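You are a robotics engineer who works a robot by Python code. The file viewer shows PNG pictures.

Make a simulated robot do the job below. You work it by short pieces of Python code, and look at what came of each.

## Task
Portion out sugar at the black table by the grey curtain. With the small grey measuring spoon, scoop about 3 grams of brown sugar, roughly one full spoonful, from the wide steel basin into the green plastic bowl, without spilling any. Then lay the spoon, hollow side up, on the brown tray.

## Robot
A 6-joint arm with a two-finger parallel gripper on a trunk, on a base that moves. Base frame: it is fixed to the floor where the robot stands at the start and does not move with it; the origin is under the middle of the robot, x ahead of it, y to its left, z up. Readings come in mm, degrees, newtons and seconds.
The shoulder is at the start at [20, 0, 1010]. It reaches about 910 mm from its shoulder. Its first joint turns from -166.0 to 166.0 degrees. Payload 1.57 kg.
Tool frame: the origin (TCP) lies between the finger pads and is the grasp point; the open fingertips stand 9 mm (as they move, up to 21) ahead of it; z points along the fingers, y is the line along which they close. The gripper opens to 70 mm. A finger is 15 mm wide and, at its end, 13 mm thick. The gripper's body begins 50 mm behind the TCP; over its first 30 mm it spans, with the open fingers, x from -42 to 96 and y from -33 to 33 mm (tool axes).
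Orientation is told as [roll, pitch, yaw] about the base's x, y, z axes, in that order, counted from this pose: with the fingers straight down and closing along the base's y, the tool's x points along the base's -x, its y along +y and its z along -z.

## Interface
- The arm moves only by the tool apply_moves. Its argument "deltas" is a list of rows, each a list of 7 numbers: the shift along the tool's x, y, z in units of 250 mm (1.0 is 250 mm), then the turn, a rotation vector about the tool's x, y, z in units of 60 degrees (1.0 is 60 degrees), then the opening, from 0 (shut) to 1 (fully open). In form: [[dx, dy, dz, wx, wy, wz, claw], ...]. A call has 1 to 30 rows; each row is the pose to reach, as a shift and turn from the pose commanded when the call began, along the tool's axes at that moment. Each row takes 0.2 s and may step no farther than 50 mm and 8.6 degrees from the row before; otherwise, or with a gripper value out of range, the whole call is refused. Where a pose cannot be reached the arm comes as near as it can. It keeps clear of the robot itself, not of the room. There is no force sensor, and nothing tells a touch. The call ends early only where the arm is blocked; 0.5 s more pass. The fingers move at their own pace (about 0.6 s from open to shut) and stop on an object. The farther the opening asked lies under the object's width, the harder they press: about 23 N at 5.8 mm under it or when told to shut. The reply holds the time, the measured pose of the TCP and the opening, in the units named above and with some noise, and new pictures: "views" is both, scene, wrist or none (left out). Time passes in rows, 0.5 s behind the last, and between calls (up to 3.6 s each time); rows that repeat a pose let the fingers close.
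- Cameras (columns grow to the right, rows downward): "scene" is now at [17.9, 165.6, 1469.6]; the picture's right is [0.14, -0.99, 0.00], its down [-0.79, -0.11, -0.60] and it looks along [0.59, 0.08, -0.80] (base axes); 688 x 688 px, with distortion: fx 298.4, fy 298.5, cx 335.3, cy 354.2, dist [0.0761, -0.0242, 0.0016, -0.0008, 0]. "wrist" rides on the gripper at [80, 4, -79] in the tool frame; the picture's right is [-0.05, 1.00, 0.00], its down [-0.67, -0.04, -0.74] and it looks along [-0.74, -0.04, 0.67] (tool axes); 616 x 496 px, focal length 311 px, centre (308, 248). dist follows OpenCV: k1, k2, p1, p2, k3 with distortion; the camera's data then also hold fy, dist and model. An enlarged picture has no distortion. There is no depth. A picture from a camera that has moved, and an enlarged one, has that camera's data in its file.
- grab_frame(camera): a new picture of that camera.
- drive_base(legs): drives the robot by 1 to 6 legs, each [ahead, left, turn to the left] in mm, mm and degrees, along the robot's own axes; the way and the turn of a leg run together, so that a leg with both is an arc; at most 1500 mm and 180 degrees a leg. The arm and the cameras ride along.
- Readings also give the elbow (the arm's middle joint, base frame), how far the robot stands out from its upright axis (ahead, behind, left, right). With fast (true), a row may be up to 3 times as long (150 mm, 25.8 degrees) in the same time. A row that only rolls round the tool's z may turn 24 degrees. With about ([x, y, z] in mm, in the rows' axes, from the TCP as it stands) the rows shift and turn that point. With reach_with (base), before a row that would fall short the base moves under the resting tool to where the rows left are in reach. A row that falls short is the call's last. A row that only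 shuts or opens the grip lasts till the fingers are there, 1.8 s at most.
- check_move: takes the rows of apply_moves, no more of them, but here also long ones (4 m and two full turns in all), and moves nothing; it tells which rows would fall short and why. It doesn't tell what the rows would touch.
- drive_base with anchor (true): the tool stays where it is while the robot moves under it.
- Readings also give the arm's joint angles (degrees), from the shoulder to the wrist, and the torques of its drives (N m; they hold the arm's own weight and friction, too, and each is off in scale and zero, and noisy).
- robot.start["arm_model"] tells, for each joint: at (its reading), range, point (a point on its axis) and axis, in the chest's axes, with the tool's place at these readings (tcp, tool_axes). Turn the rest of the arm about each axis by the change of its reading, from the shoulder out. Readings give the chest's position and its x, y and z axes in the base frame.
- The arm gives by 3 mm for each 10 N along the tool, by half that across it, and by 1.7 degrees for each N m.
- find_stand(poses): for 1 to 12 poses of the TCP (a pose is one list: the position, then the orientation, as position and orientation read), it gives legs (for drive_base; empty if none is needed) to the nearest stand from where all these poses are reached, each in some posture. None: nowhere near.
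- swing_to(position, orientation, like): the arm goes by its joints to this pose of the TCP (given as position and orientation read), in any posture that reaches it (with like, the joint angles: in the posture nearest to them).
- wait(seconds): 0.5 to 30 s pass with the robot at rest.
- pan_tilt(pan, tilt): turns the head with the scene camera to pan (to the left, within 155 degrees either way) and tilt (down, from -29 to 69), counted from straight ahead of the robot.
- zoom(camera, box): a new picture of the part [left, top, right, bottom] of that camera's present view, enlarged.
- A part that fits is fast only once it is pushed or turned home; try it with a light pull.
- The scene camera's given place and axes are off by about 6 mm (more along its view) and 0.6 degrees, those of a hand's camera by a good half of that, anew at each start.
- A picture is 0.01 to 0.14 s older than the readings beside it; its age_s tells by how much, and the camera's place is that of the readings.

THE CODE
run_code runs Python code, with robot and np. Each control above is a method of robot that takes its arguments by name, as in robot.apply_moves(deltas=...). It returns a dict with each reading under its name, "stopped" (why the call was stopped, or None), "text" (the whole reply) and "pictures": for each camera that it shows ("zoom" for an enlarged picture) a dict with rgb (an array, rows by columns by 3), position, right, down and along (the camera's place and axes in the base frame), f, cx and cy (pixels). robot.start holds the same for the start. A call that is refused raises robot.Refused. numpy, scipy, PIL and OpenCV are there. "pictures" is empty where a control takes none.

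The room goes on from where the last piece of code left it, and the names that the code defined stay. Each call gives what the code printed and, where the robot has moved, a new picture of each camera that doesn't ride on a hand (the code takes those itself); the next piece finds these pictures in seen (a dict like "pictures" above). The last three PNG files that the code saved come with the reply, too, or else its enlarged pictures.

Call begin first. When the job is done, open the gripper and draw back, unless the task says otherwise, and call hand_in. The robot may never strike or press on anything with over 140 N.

Request:
begin()

```text
The code runs in /workdir/runs/start0.
t: 0.0
position: [385.4, -54.9, 1005.6]
orientation: [0.1, 0.0, 0.0]
width: 69.7
joint angles: [8.8, 2.2, 0.0, 122.4, 0.0, 55.4, -8.8]
joint torques: [-0.4, -10.46, 0.06, -8.59, -0.01, 0.03, 0.06]
elbow: [70.2, -9.8, 1367.6]
robot x, y, heading: [-1.8, 1.7, 0.1]
stands out: [435.0, 325.0, 285.0, 285.0]
chest position: [0.2, 1.0, 1009.6]
chest axes: [[1.0, 0.0, -0.0008], [0.0, 1.0, -0.0005], [0.0008, 0.0005, 1.0]]
head pan, tilt: [8.2, 53.1]
at 0 s; pictures: scene
```

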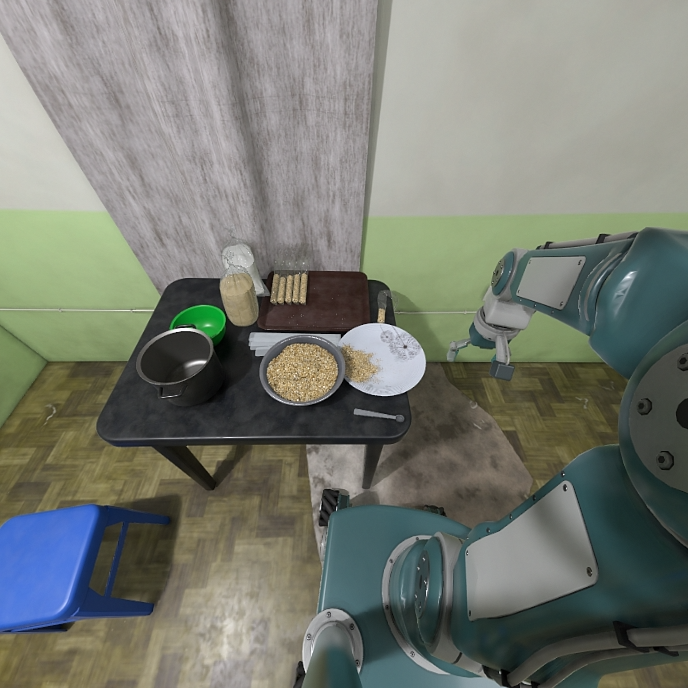

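```python
import json
from PIL import Image
print({k:v for k,v in robot.start.items() if k not in ('pictures','text')})
print({k:v for k,v in robot.start['pictures']['scene'].items() if k!='rgb'})
for b in ([90,220,440,460],[320,370,430,450],[230,310,370,420]):
    r=robot.zoom(camera='scene',box=b)
    print({k:v for k,v in r['pictures']['zoom'].items() if k!='rgb'}, r['pictures']['zoom']['rgb'].shape)
```

```text
{'stopped': None, 't': 0.0, 'position': [385.4, -54.9, 1005.6], 'orientation': [0.1, 0.0, 0.0], 'width': 69.7, 'joint angles': [8.8, 2.2, 0.0, 122.4, 0.0, 55.4, -8.8], 'joint torques': [-0.4, -10.46, 0.06, -8.59, -0.01, 0.03, 0.06], 'elbow': [70.2, -9.8, 1367.6], 'robot x, y, heading': [-1.8, 1.7, 0.1], 'stands out': [435.0, 325.0, 285.0, 285.0], 'chest position': [0.2, 1.0, 1009.6], 'chest axes': [[1.0, 0.0, -0.0008], [0.0, 1.0, -0.0005], [0.0008, 0.0005, 1.0]], 'head pan, tilt': [8.2, 53.1], 'arm_model': {'at': [8.81, 2.18, 0.0, 122.4, -0.01, 55.41, -8.8], 'range': [[-164.0, 164.0], [-84.0, 118.0], [0.0, 0.0], [2.0, 147.0], [-164.0, 164.0], [-115.0, 115.0], [-172.0, 172.0]], 'point': [[19.3, -0.5, -166.4], [19.2, -0.6, 1.1], [23.1, -1.2, 109.7], [70.0, -8.7, 361.6], [184.5, -26.4, 328.0], [382.6, -57.0, 190.1], [382.7, -57.0, 120.1]], 'axis': [[0.0008, 0.0005, -1.0], [0.1532, 0.9882, 0.0007], [0.0, 0.0, 0.0], [0.1532, 0.9882, 0.0007], [0.8141, -0.1259, -0.5669], [0.1532, 0.9882, 0.0005], [0.0011, 0.0004, -1.0]], 'slides': [False, False, False, False, False, False, False], 'tcp': [382.8, -57.0, -1.0], 'tool_axes': [[-1.0, 0.0002, -0.0011], [0.0002, 1.0, 0.0004], [0.0011, 0.0004, -1.0]]}}
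{'position': array([  17.9,  165.6, 1469.6]), 'right': array([ 1.418e-01, -9.899e-01,  4.000e-04]), 'down': array([-0.7926, -0.1138, -0.599 ]), 'along': array([ 0.593 ,  0.0846, -0.8007]), 'f': 298.4, 'cx': 335.3, 'cy': 354.2, 'fy': 298.5, 'dist': array([ 0.0761, -0.0242,  0.0016, -0.0008,  0.    ]), 'model': 'radial', 'age_s': 0.098}
{'position': array([  17.9,  165.6, 1469.6]), 'right': array([ 1.418e-01, -9.899e-01,  4.000e-04]), 'down': array([-0.7926, -0.1138, -0.599 ]), 'along': array([ 0.593 ,  0.0846, -0.8007]), 'f': 604.2, 'cx': 477.5, 'cy': 372.2, 'age_s': 0.098} (688, 688, 3)
{'position': array([  17.9,  165.6, 1469.6]), 'right': array([ 1.418e-01, -9.899e-01,  4.000e-04]), 'down': array([-0.7926, -0.1138, -0.599 ]), 'along': array([ 0.593 ,  0.0846, -0.8007]), 'f': 1877.5, 'cx': 96.2, 'cy': -3.7, 'age_s': 0.098} (688, 688, 3)
{'position': array([  17.9,  165.6, 1469.6]), 'right': array([ 1.418e-01, -9.899e-01,  4.000e-04]), 'down': array([-0.7926, -0.1138, -0.599 ]), 'along': array([ 0.593 ,  0.0846, -0.8007]), 'f': 1477.4, 'cx': 516.3, 'cy': 291.1, 'age_s': 0.098} (688, 688, 3)
at 0 s; pictures: 002_zoom.png, 003_zoom.png, 004_zoom.png
```

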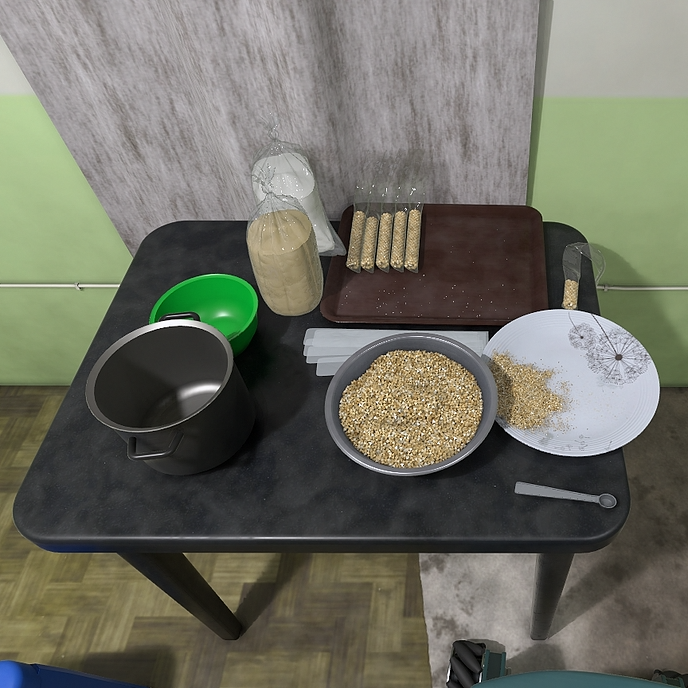

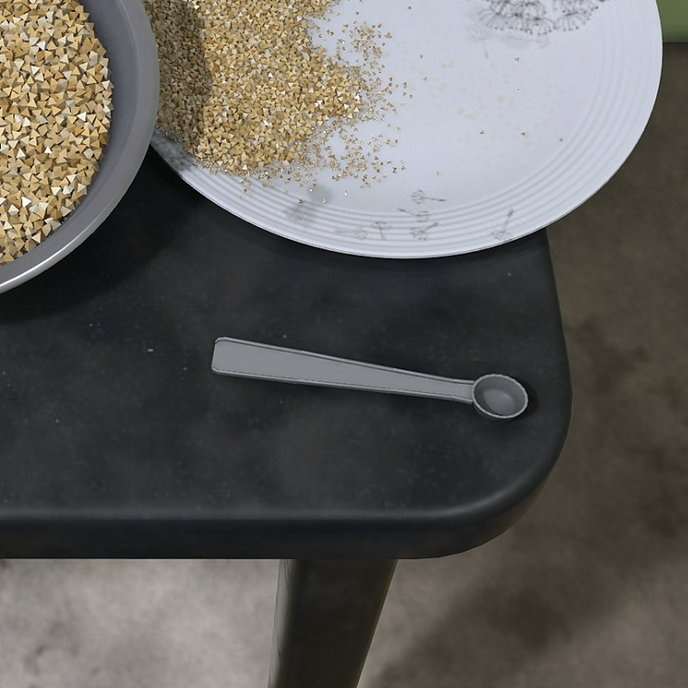

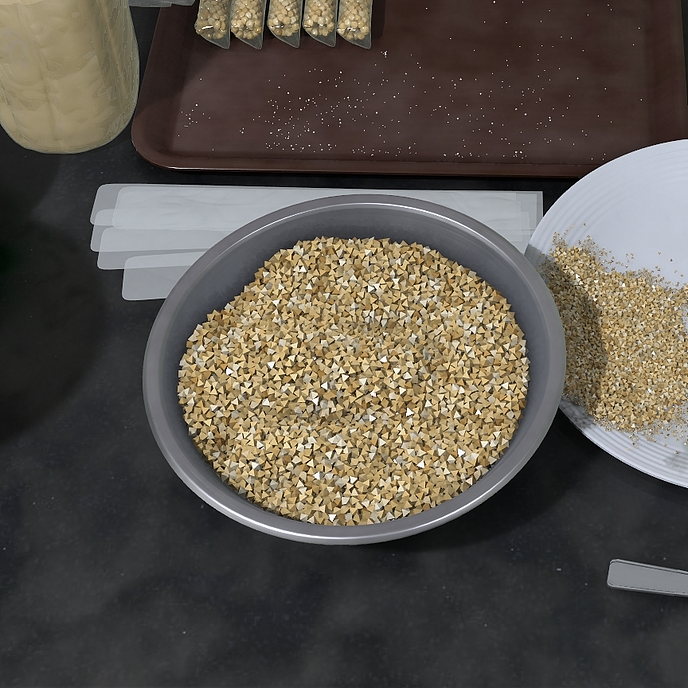

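```python
import cv2
from scipy.spatial.transform import Rotation as Rot, Slerp
R0=np.diag([-1.,1,-1])
def o2R(o): return Rot.from_euler('xyz',o,degrees=True).as_matrix()@R0
def R2o(R): return Rot.from_matrix(R@R0.T).as_euler('xyz',degrees=True)
class S: pass
st=S(); st.p=np.array(robot.start['position'],float); st.R=o2R(robot.start['orientation']); st.g=1.0; st.last=robot.start
def show(r):
    print('t',r['t'],'pos',r['position'],'ori',r['orientation'],'w',r['width'],'stopped',r['stopped']); print('  q',r['joint angles'],'tau',r['joint torques'])
def sync(r):
    st.p=np.array(r['position'],float); st.R=o2R(r['orientation'])
def ray(pic,u,v):
    if 'dist' in pic and pic.get('dist') is not None:
        K=np.array([[pic['f'],0,pic['cx']],[0,pic.get('fy',pic['f']),pic['cy']],[0,0,1]])
        x,y=cv2.undistortPoints(np.array([[[u,v]]],float),K,np.array(pic['dist']))[0,0]
    else: x,y=(u-pic['cx'])/pic['f'],(v-pic['cy'])/pic['f']
    d=np.array(pic['along'])+x*np.array(pic['right'])+y*np.array(pic['down'])
    return np.array(pic['position'],float),d/np.linalg.norm(d)
def onz(pic,u,v,z):
    o,d=ray(pic,u,v); return o+d*(z-o[2])/d[2]
def proj(pic,P):
    P=np.atleast_2d(P)-np.array(pic['position'])
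    c=np.stack([P@pic['right'],P@pic['down'],P@pic['along']],1)
    if pic.get('dist') is not None:
        K=np.array([[pic['f'],0,pic['cx']],[0,pic.get('fy',pic['f']),pic['cy']],[0,0,1]])
        return cv2.projectPoints(c,np.zeros(3),np.zeros(3),K,np.array(pic['dist']))[0][:,0]
    return np.stack([pic['cx']+pic['f']*c[:,0]/c[:,2],pic['cy']+pic['f']*c[:,1]/c[:,2]],1)
def tri(*obs):
    A=np.zeros((3,3));b=np.zeros(3);rs=[]
    for pic,u,v in obs:
        o,d=ray(pic,u,v);M=np.eye(3)-np.outer(d,d);A+=M;b+=M@o;rs.append((o,M))
    P=np.linalg.solve(A,b)
    return P.round(1),[round(float(np.linalg.norm(M@(P-o))),1) for o,M in rs]
def save(pic,name,scale=1):
    im=Image.fromarray(pic['rgb'] if isinstance(pic,dict) else pic)
    if scale!=1: im=im.resize((int(im.width*scale),int(im.height*scale)),Image.LANCZOS)
    im.save(name+'.png')
def mkrows(poses):
    rows=[]
    for p,R,g in poses:
        d=st.R.T@(np.array(p)-st.p)/250
        w=np.degrees(Rot.from_matrix(st.R.T@R).as_rotvec())/60
        rows.append([*map(float,d),*map(float,w),float(g)])
    return rows
def run(poses,views='none',quiet=False,**kw):
    r=None
    for i in range(0,len(poses),30):
        ch=poses[i:i+30]
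        last=i+30>=len(poses)
        a=dict(deltas=mkrows(ch),**kw)
        if last and views!='none': a['views']=views
        r=robot.apply_moves(**a)
        st.p,st.R,st.g=np.array(ch[-1][0],float),ch[-1][1],ch[-1][2]; st.last=r
        e=np.linalg.norm(np.array(r['position'])-st.p); ea=np.degrees(Rot.from_matrix(o2R(r['orientation']).T@st.R).magnitude())
        if r['stopped'] or e>6 or ea>3:
            print('!!! off',e,ea,r['text']); 
            if r['stopped']: sync(r)
            raise RuntimeError('stopped/off')
    if not quiet: show(r)
    return r
def path(p0,Ra,p1,Rb,g,step=25,astep=5,ease=True,off=None):
    # off: point in tool frame that is to move straight
    off=np.zeros(3) if off is None else np.array(off,float)
    p0=np.array(p0,float);p1=np.array(p1,float)
    ang=np.degrees(Rot.from_matrix(Ra.T@Rb).magnitude())
    a0=p0+Ra@off;a1=p1+Rb@off
    L=max(np.linalg.norm(p1-p0),np.linalg.norm(a1-a0))
    n=max(L/step,ang/astep)
    n=int(np.ceil(n*(1.57 if ease else 1)));n=max(n,1)
    sl=Slerp([0,1],Rot.from_matrix([Ra,Rb]));out=[]
    for i in range(1,n+1):
        s=i/n
        if ease: s=(1-np.cos(np.pi*s))/2
        R=sl(min(s,1)).as_matrix();out.append((a0+(a1-a0)*s-R@off,R,g))
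    return out
def goto(p=None,o=None,g=None,step=35,astep=7,views='none',off=None,ease=True,quiet=False):
    p=st.p if p is None else np.array(p,float)
    R=st.R if o is None else (o if np.shape(o)==(3,3) else o2R(o))
    g=st.g if g is None else g
    return run(path(st.p,st.R,p,R,g,step,astep,ease,off),views,quiet)
def wrist(name=None):
    pic=robot.grab_frame(camera='wrist')['pictures']['wrist']
    if name: save(pic,name)
    return pic
def zoom(cam,box,name=None):
    pic=robot.zoom(camera=cam,box=[int(b) for b in box])['pictures']['zoom']
    if name: save(pic,name)
    return pic
sc0=robot.start['pictures']['scene']
zs_all=zoom('scene',[90,220,440,460]);zs_sp=zoom('scene',[320,370,430,450]);zs_ba=zoom('scene',[230,310,370,420])
w0=wrist('w0')
print({k:v for k,v in w0.items() if k!='rgb'})
print(onz(zs_sp,213,355,750),onz(zs_sp,500,395,750))
```

```text
{'position': array([ 303.3,  -51.5, 1086.5]), 'right': array([ 5.350e-02,  9.986e-01, -9.000e-04]), 'down': array([ 0.6662, -0.035 ,  0.745 ]), 'along': array([ 0.7438, -0.0405, -0.6671]), 'f': 311.3, 'cx': 308.0, 'cy': 248.0, 'age_s': 0.112}
[372.06664346 166.6035615  750.        ] [370.9333892   47.34871543 750.        ]
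at 0 s; pictures: w0.png
```

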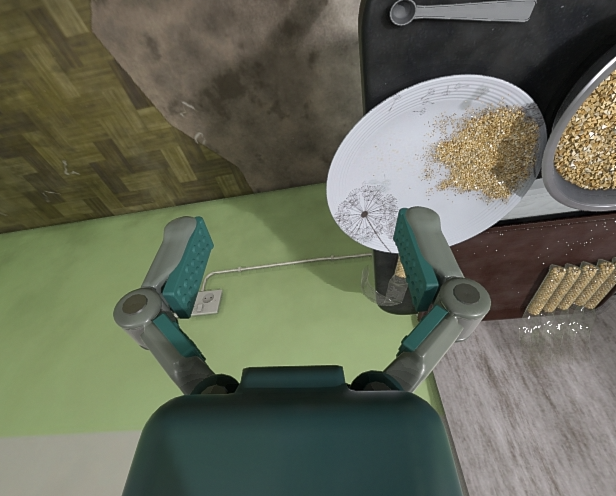

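```python
print(tri((zs_sp,500,395),(w0,402,12)))
print(tri((zs_sp,213,372),(w0,536,1)))
r=goto([330,100,960],[0,0,0],views='wrist')
w1=r['pictures']['wrist'];save(w1,'w1')
```

```text
(array([384.7,  38.8, 712.8]), [4.9, 4.9])
(array([381.4, 164.9, 709.9]), [2.2, 2.2])
t 2.6 pos [328.4, 98.1, 961.5] ori [0.0, 0.1, 0.0] w 69.7 stopped None
  q [-17.4, -0.3, 0.0, 133.6, 0.0, 46.7, 17.4] tau [-0.12, -8.76, 0.0, -7.92, 0.03, 0.08, 0.05]
at 3 s; pictures: scene, w1.png
```

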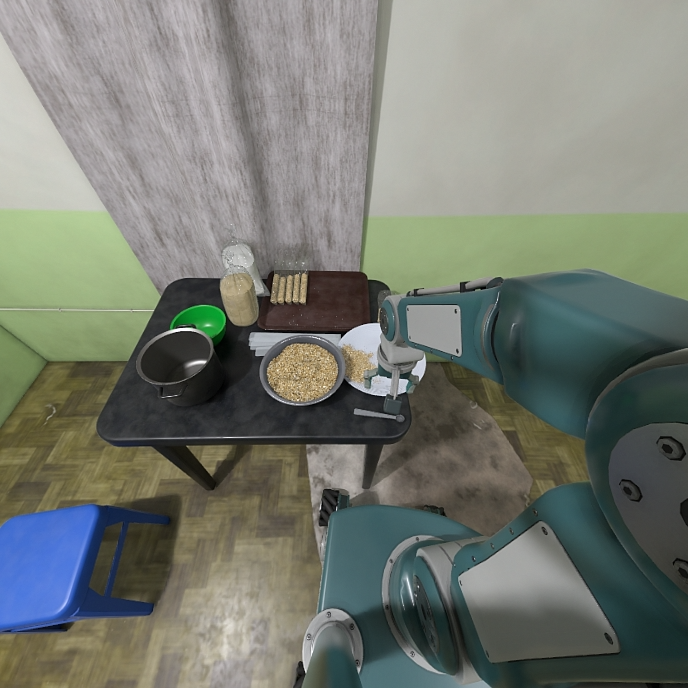

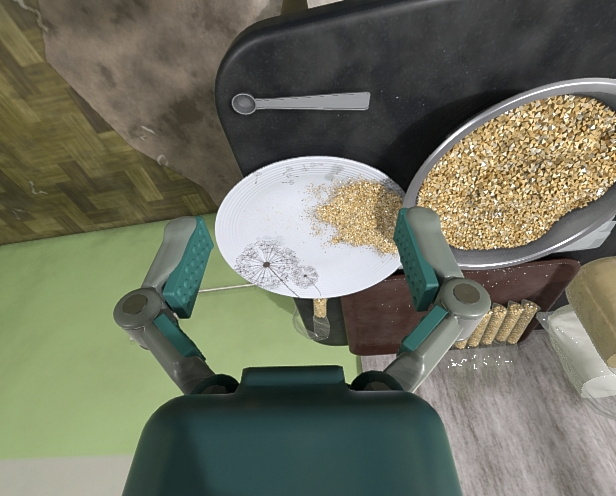

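```python
W=[w0,w1]
r=goto([400,100,860],[0,0,0],views='wrist');W.append(r['pictures']['wrist']);save(W[-1],'w2')
r=goto([390,100,860],[0,20,0],views='wrist');W.append(r['pictures']['wrist']);save(W[-1],'w3')
r=goto([420,260,900],[0,15,0],views='wrist');W.append(r['pictures']['wrist']);save(W[-1],'w4')
```

```text
t 4.3 pos [399.4, 95.8, 861.6] ori [0.0, 0.1, 0.0] w 69.7 stopped None
  q [-14.1, 20.8, 0.0, 126.4, -0.1, 32.8, 14.2] tau [-0.44, -14.98, -0.01, -5.96, -0.04, -0.11, 0.11]
t 5.6 pos [389.3, 98.7, 861.6] ori [-0.1, 20.2, -0.1] w 69.7 stopped None
  q [-12.7, 28.1, 0.0, 116.3, 5.1, 55.3, 9.1] tau [-0.64, -16.3, 0.1, -6.47, 0.03, 0.55, 0.11]
t 7.7 pos [419.5, 258.8, 902.7] ori [-0.1, 15.1, 0.2] w 69.7 stopped None
  q [-29.8, 31.8, 0.0, 99.8, 8.4, 61.8, 24.7] tau [0.01, -18.54, -0.01, -7.53, 0.25, 0.19, 0.0]
at 8 s; pictures: scene, w2.png, w3.png, w4.png
```

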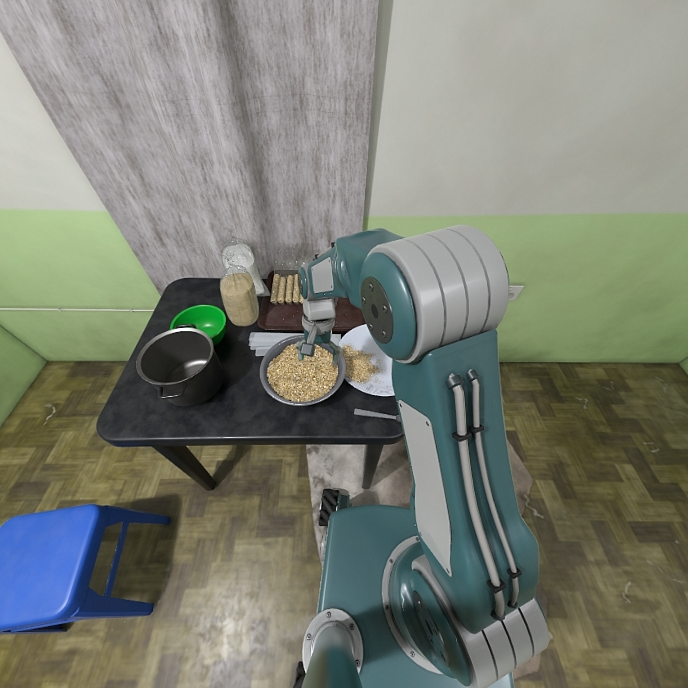

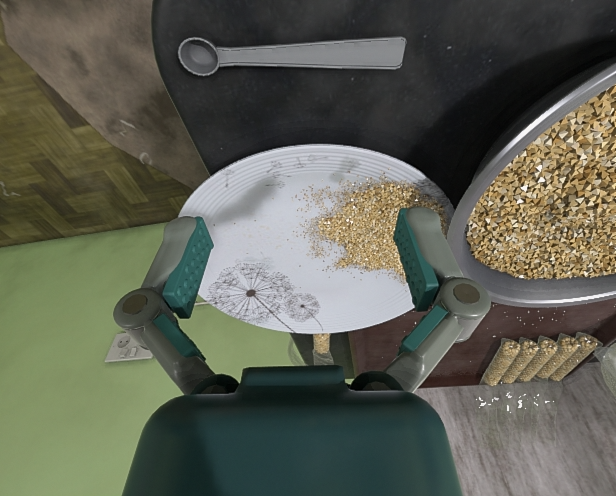

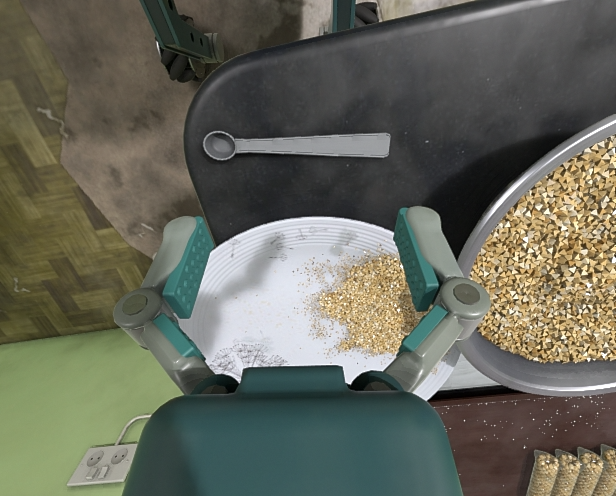

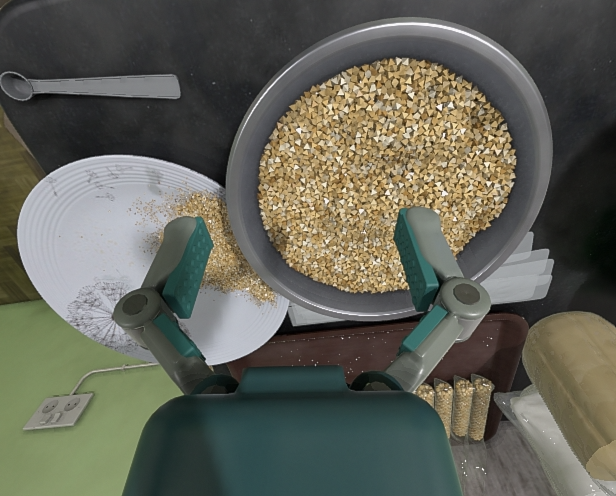

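```python
print('cup',tri((W[1],243,103.5),(W[2],198.5,56),(W[3],219,145),(W[4],15,86),(W[0],402,12)))
print('hend near',tri((W[1],370,92),(W[2],406,37.5),(W[3],390,133),(W[4],177,74.5)))
print('hend far',tri((W[1],369,109.5),(W[2],402,69),(W[3],388,157),(W[4],181,98.5)))
print('dandelion',tri((W[0],364.5,214),(W[1],266.5,264.5),(W[2],250,293)))
r=goto([440,340,960],[0,10,0],views='wrist');W.append(r['pictures']['wrist']);save(W[-1],'w5')
r=goto([440,420,1000],[0,0,25],views='wrist');W.append(r['pictures']['wrist']);save(W[-1],'w6')
```

```text
cup (array([376.9,  31.1, 732.2]), [0.9, 0.5, 0.7, 0.3, 0.3])
hend near (array([376. , 155.9, 723.3]), [0.5, 0.5, 0.1, 0.2])
hend far (array([392.5, 155.6, 725.8]), [0.5, 0.6, 0.6, 0.2])
dandelion (array([621.4,  16.3, 737.5]), [0.6, 0.4, 0.3])
t 9.1 pos [438.7, 339.4, 961.6] ori [-0.2, 10.2, 0.0] w 69.7 stopped None
  q [-36.8, 33.4, 0.0, 85.3, 6.4, 69.5, 33.9] tau [0.02, -20.48, -0.07, -8.32, 0.22, 0.13, 0.02]
t 10.9 pos [440.0, 417.8, 1001.4] ori [-0.2, 0.2, 25.2] w 69.7 stopped None
  q [-44.9, 35.5, 0.0, 74.8, -0.1, 69.8, 19.8] tau [-0.98, -21.35, 0.13, -8.97, 0.09, -0.1, 0.12]
at 11 s; pictures: scene, w5.png, w6.png
```

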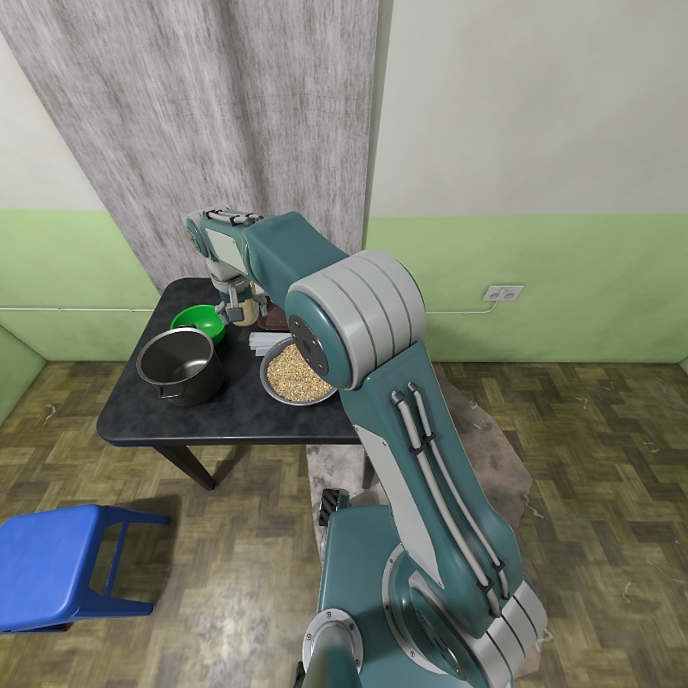

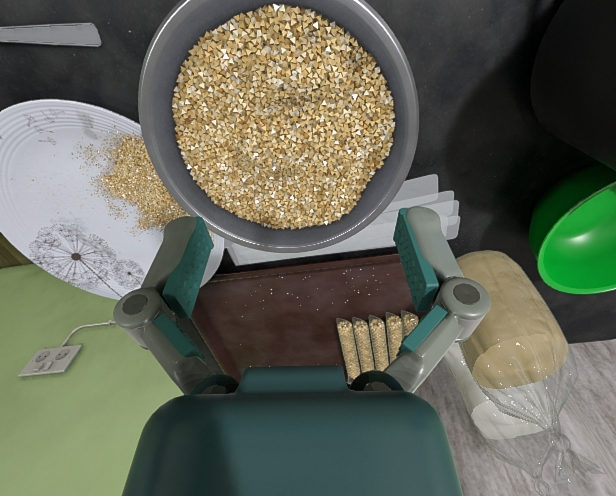

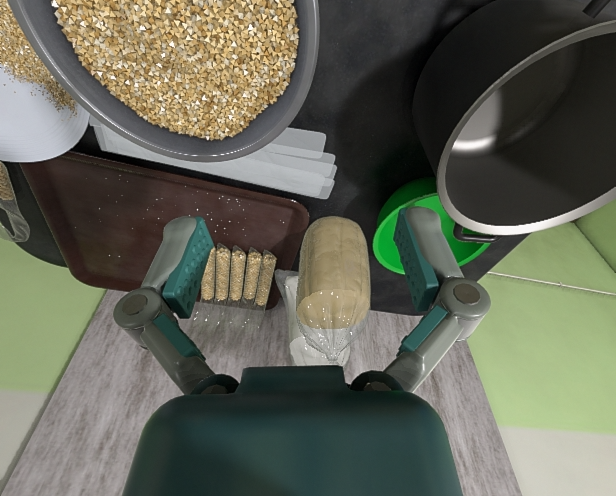

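```python
from scipy.optimize import least_squares
def fitcircle(obs,x0):
    def res(x):
        out=[]
        for pic,pts in obs:
            for u,v in pts:
                P=onz(pic,u,v,x[2]); out.append(np.hypot(P[0]-x[0],P[1]-x[1])-x[3])
        return out
    s=least_squares(res,x0); return s.x.round(1),np.round(s.fun,1)
print('basin',fitcircle([(W[4],[(415,18),(552,160),(226,195),(370,320),(300,62),(520,70)]),(W[5],[(138,105),(419,120),(282,252),(175,4),(365,2)]),(W[6],[(195,162),(320,30),(12,2)]),(zs_ba,[(143,380),(566,360),(360,194),(350,545)])],[480,290,790,105]))
print('pot',fitcircle([(W[6],[(437,180),(500,235),(600,22),(615,203),(490,85)]),(zs_all,[(86,390),(233,355),(180,320),(140,432)])],[480,580,870,90]))
print('bowl',fitcircle([(W[5],[(537,260),(580,294),(610,184)]),(W[6],[(373,243),(403,274),(493,240)]),(zs_all,[(149,320),(258,300),(215,274),(240,336)])],[640,590,780,75]))
# sugar surface by feature matching
sift=cv2.SIFT_create()
def match(a,b,ratio=0.75):
    ka,da=sift.detectAndCompute(cv2.cvtColor(a['rgb'],cv2.COLOR_RGB2GRAY),None)
    kb,db=sift.detectAndCompute(cv2.cvtColor(b['rgb'],cv2.COLOR_RGB2GRAY),None)
    m=cv2.BFMatcher().knnMatch(da,db,k=2);out=[]
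    for x,y in m:
        if x.distance<ratio*y.distance:
            P,e=tri((a,*ka[x.queryIdx].pt),(b,*kb[x.trainIdx].pt))
            out.append([*P,e[0]])
    return np.array(out)
M=np.vstack([match(W[4],W[5]),match(W[5],W[6]),match(W[3],W[4])]);M=M[(M[:,3]<1.5)&(M[:,2]>690)&(M[:,2]<830)]
import matplotlib; matplotlib.use('Agg'); import matplotlib.pyplot as plt
plt.figure(figsize=(10,8));plt.scatter(-M[:,1],M[:,0],c=M[:,2],cmap='jet',s=14);plt.colorbar();plt.axis('equal');plt.grid();plt.savefig('map.png');plt.close()
```

```text
basin (array([469.4, 313.9, 787. , 117.4]), array([ 0.2, -2.2,  2.8, -0.8, -1.7, -3.2,  3.1, -2.4,  0.6,  2. , -2.1,
        2.2, -0.3, -0.6,  7. , -6.4, -0.6,  2.1]))
pot (array([411.3, 619.9, 863.9,  89.7]), array([ 3.4,  1.2, -0.3,  1.6,  2.9,  0.2, -4. , -3.2, -1.8]))
bowl (array([591.7, 672.5, 777.1,  83.5]), array([ 1.2,  3.3, -0.7,  2.8,  2.5, -0.8,  1.3, -5.2, -5.3,  1. ]))
Traceback (most recent call last):
  File "code6", line 25, in <module>
    import matplotlib; matplotlib.use('Agg'); import matplotlib.pyplot as plt
    ^^^^^^^^^^^^^^^^^
ModuleNotFoundError: No module named 'matplotlib'
at 11 s; pictures: none, as the robot has not moved
```

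```python
print('basin',fitcircle([(W[4],[(415,18),(552,160),(226,195),(370,320),(300,62),(520,70)]),(W[5],[(138,105),(419,120),(282,252),(175,4),(365,2)]),(W[6],[(195,162),(320,30),(12,2)])],[480,290,790,105]))
def grid(M,xs,ys,d):
    print('     ',' '.join('%5d'%y for y in ys))
    for x in xs:
        row=[]
        for y in ys:
            k=(abs(M[:,0]-x)<d/2)&(abs(M[:,1]-y)<d/2)
            row.append('%5.0f'%np.median(M[k,2]) if k.sum() else '    .')
        print('%5d'%x,' '.join(row))
print(len(M));grid(M,range(760,340,-20),range(480,60,-20),20)
```

```text
basin (array([471.6, 312. , 783.1, 119.1]), array([ 0.9,  0.9,  0.4, -0.8, -2.6, -0.9,  1.9, -0.9, -0.4,  1.8, -0.7,
        1.5,  0.6, -1.9]))
396
        480   460   440   420   400   380   360   340   320   300   280   260   240   220   200   180   160   140   120   100    80
  760     .     .   743   743     .     .     .     .     .     .     .     .     .     .     .     .     .     .     .     .     .
  740     .     .     .     .     .     .     .     .     .     .     .     .     .     .     .     .     .     .     .     .     .
  720     .     .     .     .     .     .     .     .     .     .     .     .     .     .     .     .     .     .     .     .     .
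  700     .     .     .     .     .     .     .     .     .     .     .     .     .     .     .     .     .     .     .     .     .
  680     .     .     .     .     .     .     .     .     .     .     .     .     .     .     .     .     .     .     .     .     .
  660     .     .     .     .     .     .     .     .     .     .     .     .     .     .     .     .     .     .     .     .     .
  640     .     .     .     .     .     .     .     .     .     .     .     .     .     .     .     .     .     .     .     .     .
  620     .     .     .     .     .     .     .     .     .     .     .     .     .     .     .     .     .     .     .     .     .
  600     .     .     .     .     .     .     .     .     .     .     .     .     .   753     .     .     .     .     .     .     .
  580     .     .     .     .     .     .     .     .   760   759     .     .     .     .     .     .     .     .     .     .     .
  560   718     .     .     .     .   760   762   761   767   760     .   768   752     .     .     .     .     .     .     .     .
  540   729     .     .     .     .   758   759   762   758   765   751   762   769   756     .     .     .     .     .     .     .
  520     .     .     .     .     .   756   759   758   769   757   760     .   768   755     .     .     .     .     .     .     .
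  500     .     .     .   770   759   756   758   759     .   758     .   768   767   754     .     .     .     .     .     .     .
  480     .     .     .   761   772   766   770   771   767   770   764   765   769   768     .     .     .     .     .     .     .
  460     .     .     .     .   765   766   769   776   769   775   771   766   766   767     .     .     .     .     .     .   746
  440     .     .     .     .   766   765   769   773     .   764   765   766   768   768     .   766     .     .     .     .     .
  420     .     .     .   794   773   771   768   772   775   769   766   768   768   768     .     .     .     .     .     .     .
  400     .     .     .     .   771   771   771   769   770   768   769   770   770     .     .     .     .     .     .     .     .
  380     .     .     .     .     .     .   768   771   770   767   767   768     .     .     .     .     .   728     .     .     .
  360     .     .     .     .     .     .     .     .     .     .     .     .     .     .     .     .     .     .     .     .     .
at 11 s; pictures: none, as the robot has not moved
```

```python
r=goto([400,200,1000],[0,0,-30])
r=goto([380,150,1000],[-0,-60,-90])
pz=zoom('scene',[280,230,520,470],'hand')
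sc=robot.grab_frame(camera='scene')['pictures']['scene']
pb=zoom('scene',[130,400,530,688],'base')
```

```text
t 13.8 pos [399.8, 198.6, 1000.7] ori [0.0, 0.2, -30.1] w 69.7 stopped None
  q [-27.5, 11.0, 0.0, 112.2, 0.3, 56.8, 57.6] tau [-0.49, -13.7, 0.31, -8.88, -0.05, 0.1, 0.12]
t 17.9 pos [379.5, 148.7, 1001.2] ori [0.3, -60.2, -90.1] w 69.7 stopped None
  q [-41.1, 25.7, 0.0, 108.4, -41.1, 93.4, 147.2] tau [-0.24, -16.32, 0.0, -6.61, -0.7, 1.01, 0.1]
at 18 s; pictures: scene, hand.png, base.png
```

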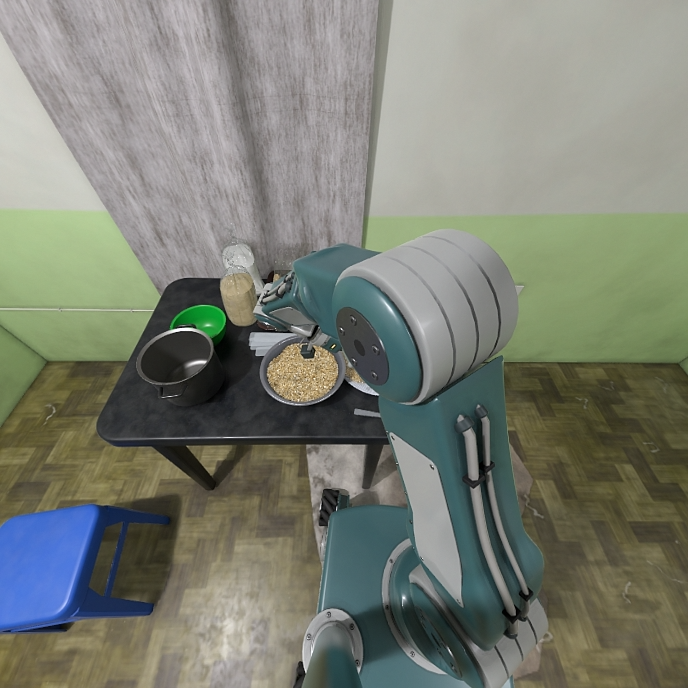

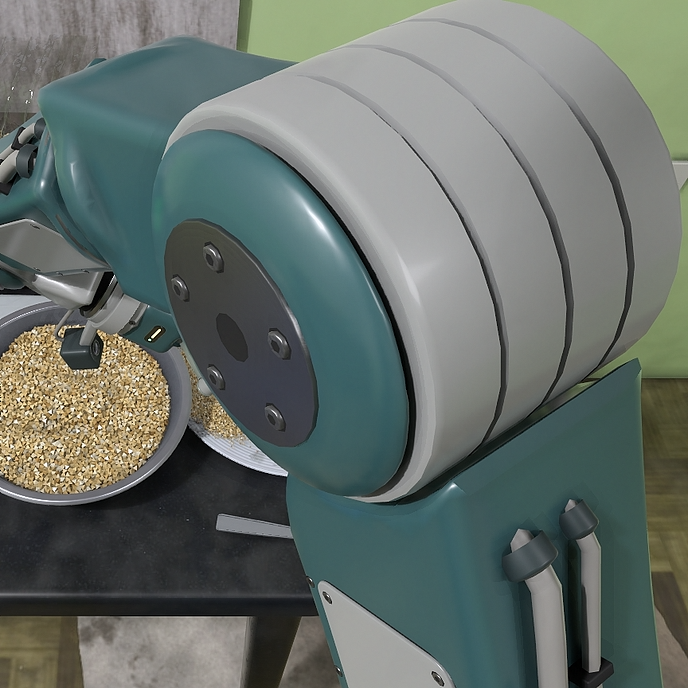

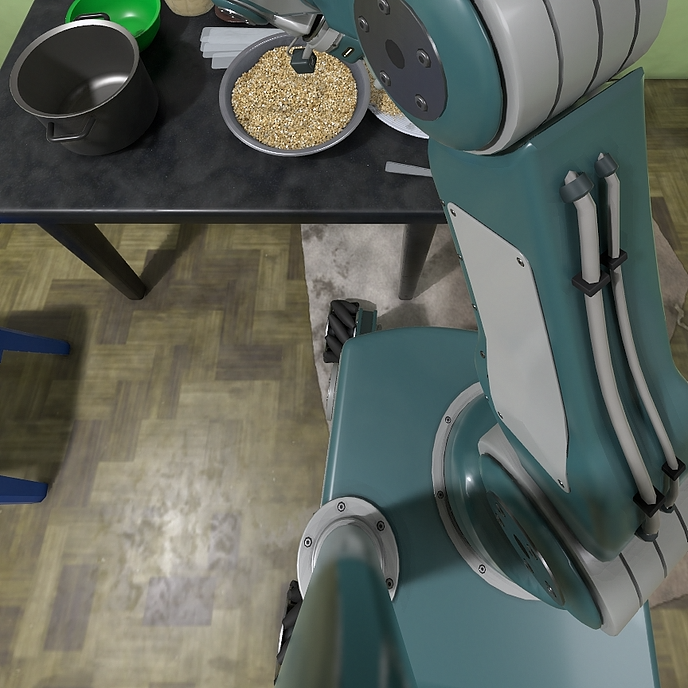

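```python
for n,(u,v,z) in dict(legL=(137,298,0),legR=(405,299,0),stool1=(68,350,0),stool2=(44,495,0),wheel=(343,302,100),wheelL=(326,350,60),trunkFL=(345,338,780)).items(): print(n,onz(pb,u,v,z).round())
for n,(u,v) in dict(FL=(30,535),FR=(610,535),BL=(160,222),BR=(575,225),L=(15,510),trayFL=(325,320),trayFR=(548,322),trayBR=(540,207),trayBL=(345,205),bag=(295,313),stick=(415,270)).items(): print(n,onz(zs_all,u,v,722).round())
print('bag knot',tri((zs_all,270,190),(W[6],328,360)),tri((zs_all,268,195),(W[5],553,440)))
am=robot.start['arm_model']
def fk(q,full=False):
    R=np.eye(3);t=np.zeros(3);pts=[]
    for i in range(7):
        a=np.array(am['axis'][i]);p=np.array(am['point'][i])
        pts.append(R@p+t)
        if i==2: continue
        Ri=Rot.from_rotvec(a/np.linalg.norm(a)*np.radians(q[i]-am['at'][i])).as_matrix()
        t=t+R@(p-Ri@p);R=R@Ri
    P=R@np.array(am['tcp'])+t;Rt=R@np.array(am['tool_axes']).T
    return (P,Rt,np.array(pts)) if full else (P,Rt)
P,Rt=fk(r['joint angles']);print(P+np.array(r['chest position']),R2o(Rt),r['position'])
pp=np.array(am['point']);print(np.linalg.norm(pp[3]-pp[1]),np.linalg.norm(pp[5]-pp[3]),np.linalg.norm(np.array(am['tcp'])-pp[5]))
print(r['text'])
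```

```text
legL [275. 769.   0.]
legR [372.  76.   0.]
stool1 [136. 892.   0.]
stool2 [-135.  815.    0.]
wheel [320. 231. 100.]
wheelL [218. 256.  60.]
trunkFL [131. 191. 780.]
FL [231. 777. 722.]
FR [337.  39. 722.]
BL [838. 891. 722.]
BR [942. 111. 722.]
L [260. 817. 722.]
trayFL [642. 509. 722.]
trayFR [690. 144. 722.]
trayBR [986. 181. 722.]
trayBL [938. 558. 722.]
bag [650. 563. 722.]
stick [779. 386. 722.]
bag knot (array([698.5, 556.8, 930.5]), [6.9, 6.9]) (array([682.5, 550. , 939.1]), [9.0, 9.0])
[ 379.74012124  147.13287981 1002.75783506] [  0.45270448 -60.03243769 -90.18511083] [379.5, 148.7, 1001.2]
364.1517540806305 359.8109225690627 191.10010465721885
t: 17.9
position: [379.5, 148.7, 1001.2]
orientation: [0.3, -60.2, -90.1]
width: 69.7
joint angles: [-41.1, 25.7, 0.0, 108.4, -41.1, 93.4, 147.2]
joint torques: [-0.24, -16.32, 0.0, -6.61, -0.7, 1.01, 0.1]
elbow: [164.3, 127.6, 1320.9]
joints allow a turn about the tool's z of: [20.0, -320.0]
robot x, y, heading: [-1.8, 1.7, 0.1]
stands out: [433.0, 326.0, 374.0, 285.0]
chest position: [2.0, 1.2, 1008.5]
chest axes: [[1.0, 0.0, -0.001], [0.0, 1.0, -0.0018], [0.001, 0.0018, 1.0]]
head pan, tilt: [8.2, 53.2]
at 18 s; pictures: none, as the robot has not moved
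```

```python
lo=np.array([r_[0] for r_ in am['range']]);hi=np.array([r_[1] for r_ in am['range']])
def Rz(a): return Rot.from_euler('z',a,degrees=True).as_matrix()
def ik(P,R,base,q0):
    B=Rz(base[2]);c=np.array([base[0],base[1],1009.])
    Pl=B.T@(np.array(P)-c);Rl=B.T@R;idx=[0,1,3,4,5,6]
    def res(x):
        q=np.zeros(7);q[idx]=x;p,Rt=fk(q)
        return np.r_[p-Pl,200*Rot.from_matrix(Rt.T@Rl).as_rotvec()]
    s=least_squares(res,np.clip(np.array(q0)[idx],lo[idx]+.1,hi[idx]-.1),bounds=(lo[idx],hi[idx]),max_nfev=60)
    q=np.zeros(7);q[idx]=s.x
    pts=fk(q,True)[2]@B.T+c
    return q,np.linalg.norm(s.fun),pts
def toolR(az,lean):
    # az: heading of the spoon (handle->cup); lean>0: fingers lean toward the cup
    return o2R([0,-lean,az])
def pose_from_cup(C,az,pitch,alpha,L=84,gz=17):
    R=toolR(az,alpha-pitch)
    s=np.array([-np.cos(np.radians(alpha)),0,np.sin(np.radians(alpha))])
    off=np.array([0,0,gz])+L*s
    return np.array(C)-R@off,R
for base in [(30,380,8),(70,385,8)]:
    print(base);q=np.array([0,20,0,110,0,50,90.])
    for name,C,az,p in [('scoop',(470,340,750),-100,40),('lvl',(470,290,800),-100,0),('carry',(540,500,900),-100,0),('b0',(595,675,810),-105,0),('b30',(595,675,785),-105,30),('b60',(595,675,775),-105,60),('b90',(595,675,775),-105,90),('b120',(595,675,775),-105,120)]:
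        P,R=pose_from_cup(C,az,p,25)
        q,e,pts=ik(P,R,base,q);print(name,P.round(),q.round(),round(e,1),'wrist',pts[5].round(),'elbow',pts[3].round())
```

```text
(30, 380, 8)
scoop [480. 399. 820.] [ 12.  31.   0. 120.  30.  31.  69.] 0.0 wrist [ 472.  350. 1005.] elbow [ 268.  365. 1301.]
lvl [486. 380. 815.] [ -2.  36.   0. 114. -35.  45. 138.] 0.0 wrist [500. 459. 989.] elbow [ 291.  423. 1279.]
carry [556. 590. 915.] [-21.  43.   0.  80. -20.  74. 137.] 0.0 wrist [ 570.  669. 1089.] elbow [ 289.  514. 1251.]
b0 [619. 763. 825.] [-30.  85.   0.  12. -15. 100. 142.] 17.7 wrist [ 620.  827. 1002.] elbow [ 336.  606. 1006.]
b30 [613. 744. 844.] [-24.  58.   0.  61.   4.  58. 135.] 0.0 wrist [ 609.  728. 1034.] elbow [ 326.  553. 1173.]
b60 [603. 706. 862.] [-15.  45.   0.  88.  52.  35.  87.] 0.0 wrist [ 575.  600. 1018.] elbow [ 312.  491. 1238.]
b90 [591. 660. 866.] [ -5.  47.   0. 102. 100.  55.  35.] 0.0 wrist [546. 493. 947.] elbow [ 331.  445. 1232.]
b120 [580. 618. 846.] [  2.  60.   0. 101. 112.  88.  17.] 0.0 wrist [531. 434. 830.] elbow [ 381.  418. 1156.]
(70, 385, 8)
scoop [480. 399. 820.] [ 13.  27.   0. 128.  34.  28.  64.] 0.0 wrist [ 472.  350. 1005.] elbow [ 289.  368. 1314.]
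lvl [486. 380. 815.] [ -2.  33.   0. 122. -37.  41. 142.] 0.0 wrist [500. 459. 989.] elbow [ 313.  426. 1294.]
carry [556. 590. 915.] [-22.  37.   0.  90. -20.  71. 140.] 0.0 wrist [ 570.  669. 1089.] elbow [ 305.  513. 1275.]
b0 [619. 763. 825.] [-32.  75.   0.  32. -14.  94. 146.] 0.0 wrist [640. 841. 999.] elbow [ 367.  616. 1065.]
b30 [613. 744. 844.] [-25.  51.   0.  74.   4.  52. 136.] 0.0 wrist [ 609.  728. 1034.] elbow [ 345.  555. 1207.]
b60 [603. 706. 862.] [-16.  41.   0.  98.  58.  32.  80.] 0.0 wrist [ 575.  600. 1018.] elbow [ 331.  493. 1260.]
b90 [591. 660. 866.] [ -5.  43.   0. 110. 103.  55.  29.] 0.0 wrist [546. 493. 947.] elbow [ 356.  449. 1249.]
b120 [580. 618. 846.] [  2.  58.   0. 109. 112.  90.  12.] 0.0 wrist [531. 434. 830.] elbow [ 414.  422. 1170.]
at 18 s; pictures: none, as the robot has not moved
```

```python
r=goto([380,20,1030],[0,0,0])
r=robot.drive_base(legs=[[-20,190,0],[0,185,0],[0,0,8]])
print(r['text']);sync(r)
r=robot.pan_tilt(pan=-10,tilt=62)
```

```text
t 23.2 pos [379.8, 18.2, 1031.4] ori [-0.3, 0.1, -0.2] w 69.7 stopped None
  q [-3.0, -1.1, 0.0, 121.5, -0.3, 59.6, 3.3] tau [0.12, -9.27, 0.02, -8.38, -0.05, -0.09, 0.04]
t: 26.6
position: [354.8, 439.8, 1031.9]
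orientation: [-0.1, 0.0, 7.6]
width: 69.7
joint angles: [-2.9, -1.1, 0.0, 121.5, -0.1, 59.5, 2.9]
joint torques: [-0.46, -9.41, 0.16, -8.71, -0.06, -0.08, 0.11]
elbow: [30.4, 382.0, 1371.5]
robot x, y, heading: [-18.9, 373.0, 7.4]
stands out: [425.0, 353.0, 320.0, 330.0]
chest position: [-19.2, 373.8, 1009.2]
chest axes: [[0.9915, 0.13, -0.0008], [-0.13, 0.9915, 0.0], [0.0008, 0.0001, 1.0]]
head pan, tilt: [8.1, 53.1]
at 28 s; pictures: scene
```

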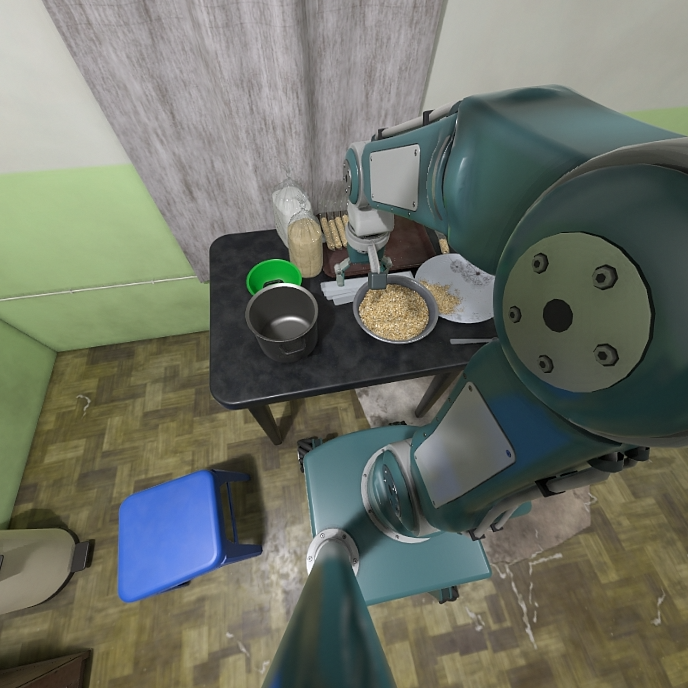

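```python
sc=seen['scene']
for n,(u,v,z) in dict(legL=(277,443,0),legR=(419,415,0),wheel=(298,443,60),trunkFL=(305,457,780),trunkFR=(415,425,780),edge=(320,392,720)).items():
    P=onz(sc,u,v,z);print(n,P.round(),(Rz(7.4).T@(P-[-18.9,373,0])).round())
r=robot.drive_base(legs=[[85,0,0]]);print(r['text']);sync(r)
```

```text
legL [282. 777.   0.] [350. 362.   0.]
legR [385.  80.   0.] [ 363. -343.    0.]
wheel [264. 671.  60.] [319. 259.  60.]
trunkFL [ 82. 576. 780.] [126. 188. 780.]
trunkFR [140. 327. 780.] [152. -67. 780.]
edge [252. 543. 720.] [290. 133. 720.]
t: 29.1
position: [440.4, 451.3, 1032.0]
orientation: [-0.1, 0.0, 7.5]
width: 69.7
joint angles: [-2.9, -1.1, 0.0, 121.5, -0.1, 59.5, 2.9]
joint torques: [-0.2, -9.25, 0.23, -8.6, -0.03, -0.07, 0.08]
elbow: [114.6, 393.3, 1370.5]
robot x, y, heading: [70.4, 383.1, 7.3]
stands out: [425.0, 353.0, 320.0, 330.0]
chest position: [66.8, 383.9, 1008.6]
chest axes: [[0.9917, 0.1285, -0.0008], [-0.1285, 0.9917, -0.0007], [0.0007, 0.0008, 1.0]]
head pan, tilt: [-10.1, 61.9]
at 29 s; pictures: scene
```

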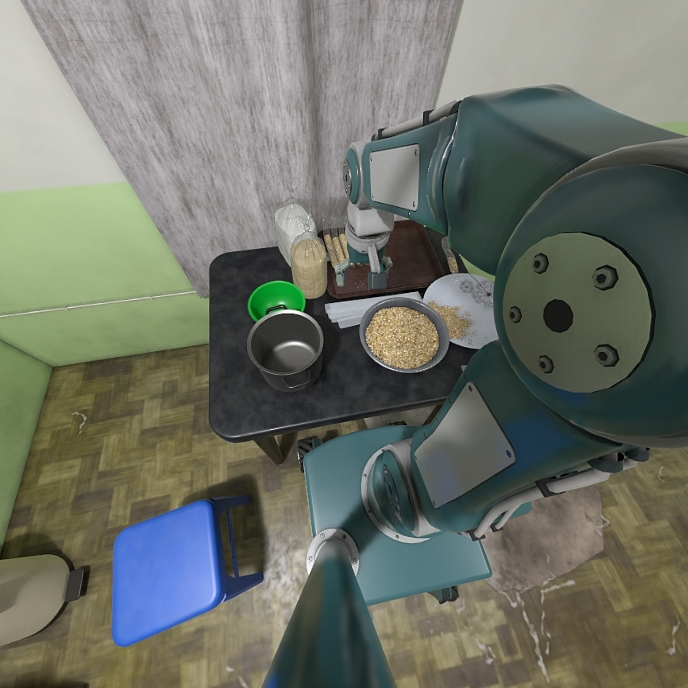

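```python
BASE=(68,383.5,7.4)
def resync(n=4):
    ps=[];Rs=[]
    for i in range(n):
        r=robot.wait(seconds=0.5);ps.append(r['position']);Rs.append(o2R(r['orientation']))
    p=np.mean(ps,0);R=Rot.from_matrix(Rs).mean().as_matrix()
    print('resync d',(p-st.p).round(1),np.degrees(Rot.from_matrix(R@st.R.T).as_rotvec()).round(2),'sd',np.std(ps,0).round(1))
    st.p,st.R=p,R
resync(6)
def look(p,o,name=None,**k):
    r=goto(p,o,**k);pic=wrist(name);pic['tp']=st.p.copy();pic['tR']=st.R.copy()
    print('cam in tool',(st.R.T@(pic['position']-st.p)).round(1),(st.R.T@pic['along']).round(3),(st.R.T@pic['right']).round(3))
    return pic
B=[]
B.append(look([560,600,1030],[0,20,20],'b0'))
B.append(look([570,690,1030],[0,25,0],'b1'))
B.append(look([540,560,1000],[0,20,60],'b2'))
```

```text
resync d [ 0.2  0.1 -0. ] [0. 0. 0.] sd [0.1 0.  0. ]
t 34.4 pos [560.2, 598.2, 1029.6] ori [-0.1, 19.8, 19.7] w 69.7 stopped None
  q [-16.2, 33.4, 0.0, 75.3, 1.1, 91.0, 3.5] tau [0.28, -20.57, 0.06, -9.39, 0.09, 0.54, 0.01]
cam in tool [ 81.2   3.6 -81. ] [-0.746 -0.044  0.664] [-0.056  0.998  0.004]
t 35.8 pos [569.5, 690.1, 1030.2] ori [-0.4, 25.2, -0.3] w 69.7 stopped None
  q [-20.8, 44.6, 0.0, 57.1, 11.6, 100.5, 28.3] tau [0.27, -23.99, 0.05, -8.69, 0.36, 0.39, 0.05]
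cam in tool [ 81.9   6.5 -79.3] [-0.741 -0.045  0.669] [-0.058  0.998  0.004]
t 38.9 pos [540.1, 560.6, 1001.0] ori [-0.2, 20.0, 60.0] w 69.7 stopped None
  q [-17.9, 27.6, 0.0, 89.9, -11.6, 79.2, -30.9] tau [-0.45, -19.08, -0.06, -8.41, -0.33, 0.36, 0.11]
cam in tool [ 80.3   3.9 -80.2] [-0.744 -0.042  0.667] [-0.053  0.999  0.004]
at 39 s; pictures: scene, b0.png, b1.png, b2.png
```

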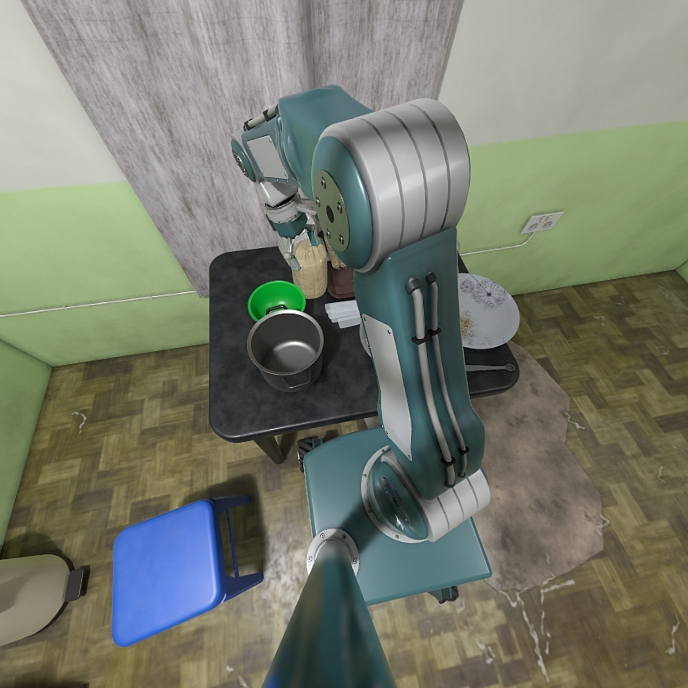

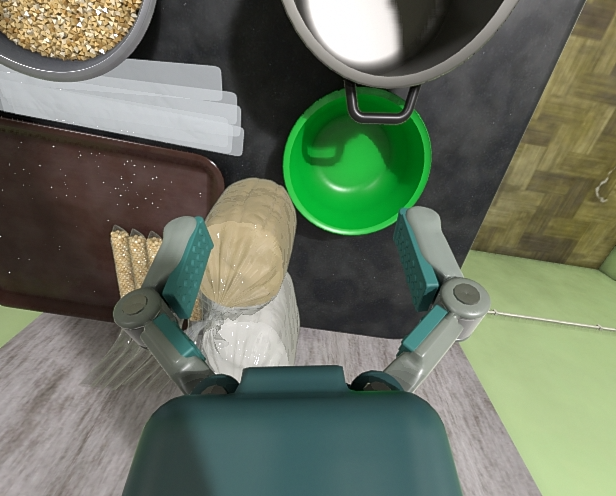

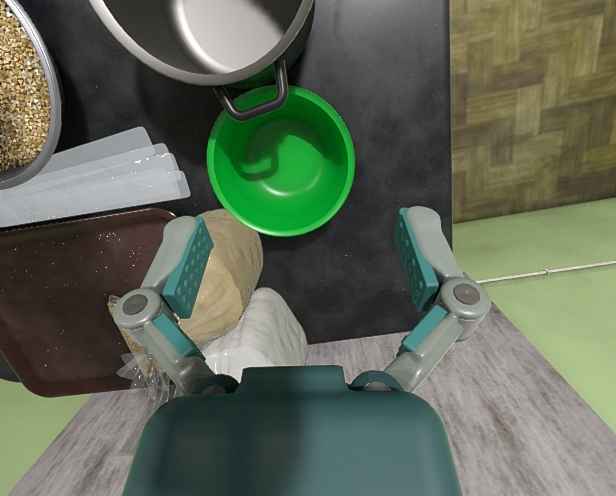

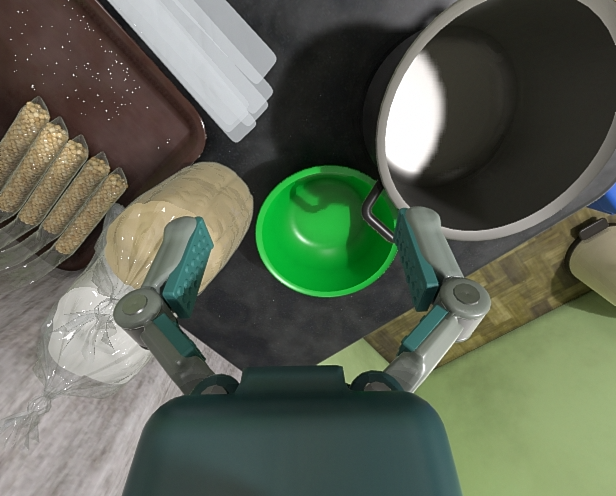

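```python
bowl=fitcircle([(B[0],[(283,165),(432,155),(358,235),(320,98),(405,217)]),(B[1],[(207,160),(355,160),(283,237),(320,96),(230,213),(335,213)]),(B[2],[(256,230),(325,166),(330,297),(280,280),(375,283),(278,184)])],[592,672,780,80]);print('bowl',bowl)
pot=fitcircle([(B[0],[(282,2),(380,88),(515,5),(320,60),(460,66)]),(B[1],[(89,2),(215,85),(314,2),(130,52),(280,58)]),(B[2],[(376,140),(480,240),(400,65),(560,217),(400,205),(465,2)])],[411,620,864,90]);print('pot',pot)
print('handle corner R',tri((B[0],357,120),(B[1],239,117),(B[2],366,214)))
print('handle corner L',tri((B[0],405,120),(B[1],283,102),(B[2],392,238)))
print('bag knot',tri((B[0],190,332),(B[2],112,318)))
print('sleeve corners',tri((B[0],221,68),(B[1],145,128),(B[2],276,58)),tri((B[0],243,155),(B[1],190,196),(B[2],238,141)))
def circ(c,r_,n=60):
    a=np.linspace(0,2*np.pi,n);return np.stack([c[0]+r_*np.cos(a),c[1]+r_*np.sin(a),np.full(n,c[2])],1)
def overlay(pic,curves,name=None,scale=1):
    im=cv2.resize(pic['rgb'],None,fx=scale,fy=scale,interpolation=cv2.INTER_CUBIC).copy()
    for c in curves:
        c=np.atleast_2d(c);ok=(c-pic['position'])@pic['along']>5
        uv=((proj(pic,c)[ok]+.5)*scale-.5)
        if len(uv)==1: cv2.drawMarker(im,tuple(int(round(x)) for x in uv[0]),(255,0,0),cv2.MARKER_CROSS,12,1)
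        elif len(uv): cv2.polylines(im,[np.round(uv*8).astype(np.int32)],False,(255,0,0),1,cv2.LINE_AA,3)
    if name: save(im,name)
    return im
cs=[circ(bowl[0],bowl[0][3]),circ(pot[0],pot[0][3])]+[circ((688,560,z),48) for z in (725,800,860)]
save(np.hstack([overlay(b,cs) for b in B]),'ov')
```

```text
bowl (array([578.8, 655.3, 800.1,  78.9]), array([ 1.5, -2.3,  0.6,  0.5,  1.3, -0.9,  0. , -1.1,  1.6, -2.1, -2.2,
        1.4, -1.4,  0.5,  0.7,  0.7,  1.1]))
pot (array([417.9, 618.3, 867.9,  87. ]), array([ 2. ,  0.8, -2.5,  1.5, -0.1, -0.7, -1.5,  0.3, -1.7,  0.4,  2.1,
       -1.3,  1. ,  3.3, -1.7, -2. ]))
handle corner R (array([529.3, 629.4, 851. ]), [2.1, 2.6, 0.5])
handle corner L (array([519.3, 667.9, 843.4]), [1.6, 2.4, 2.3])
bag knot (array([666. , 554.4, 982.5]), [6.7, 6.7])
sleeve corners (array([534. , 479.8, 724.5]), [0.6, 1.7, 2.0]) (array([619.4, 523.6, 732.8]), [0.8, 0.6, 0.4])
at 39 s; pictures: ov.png
```

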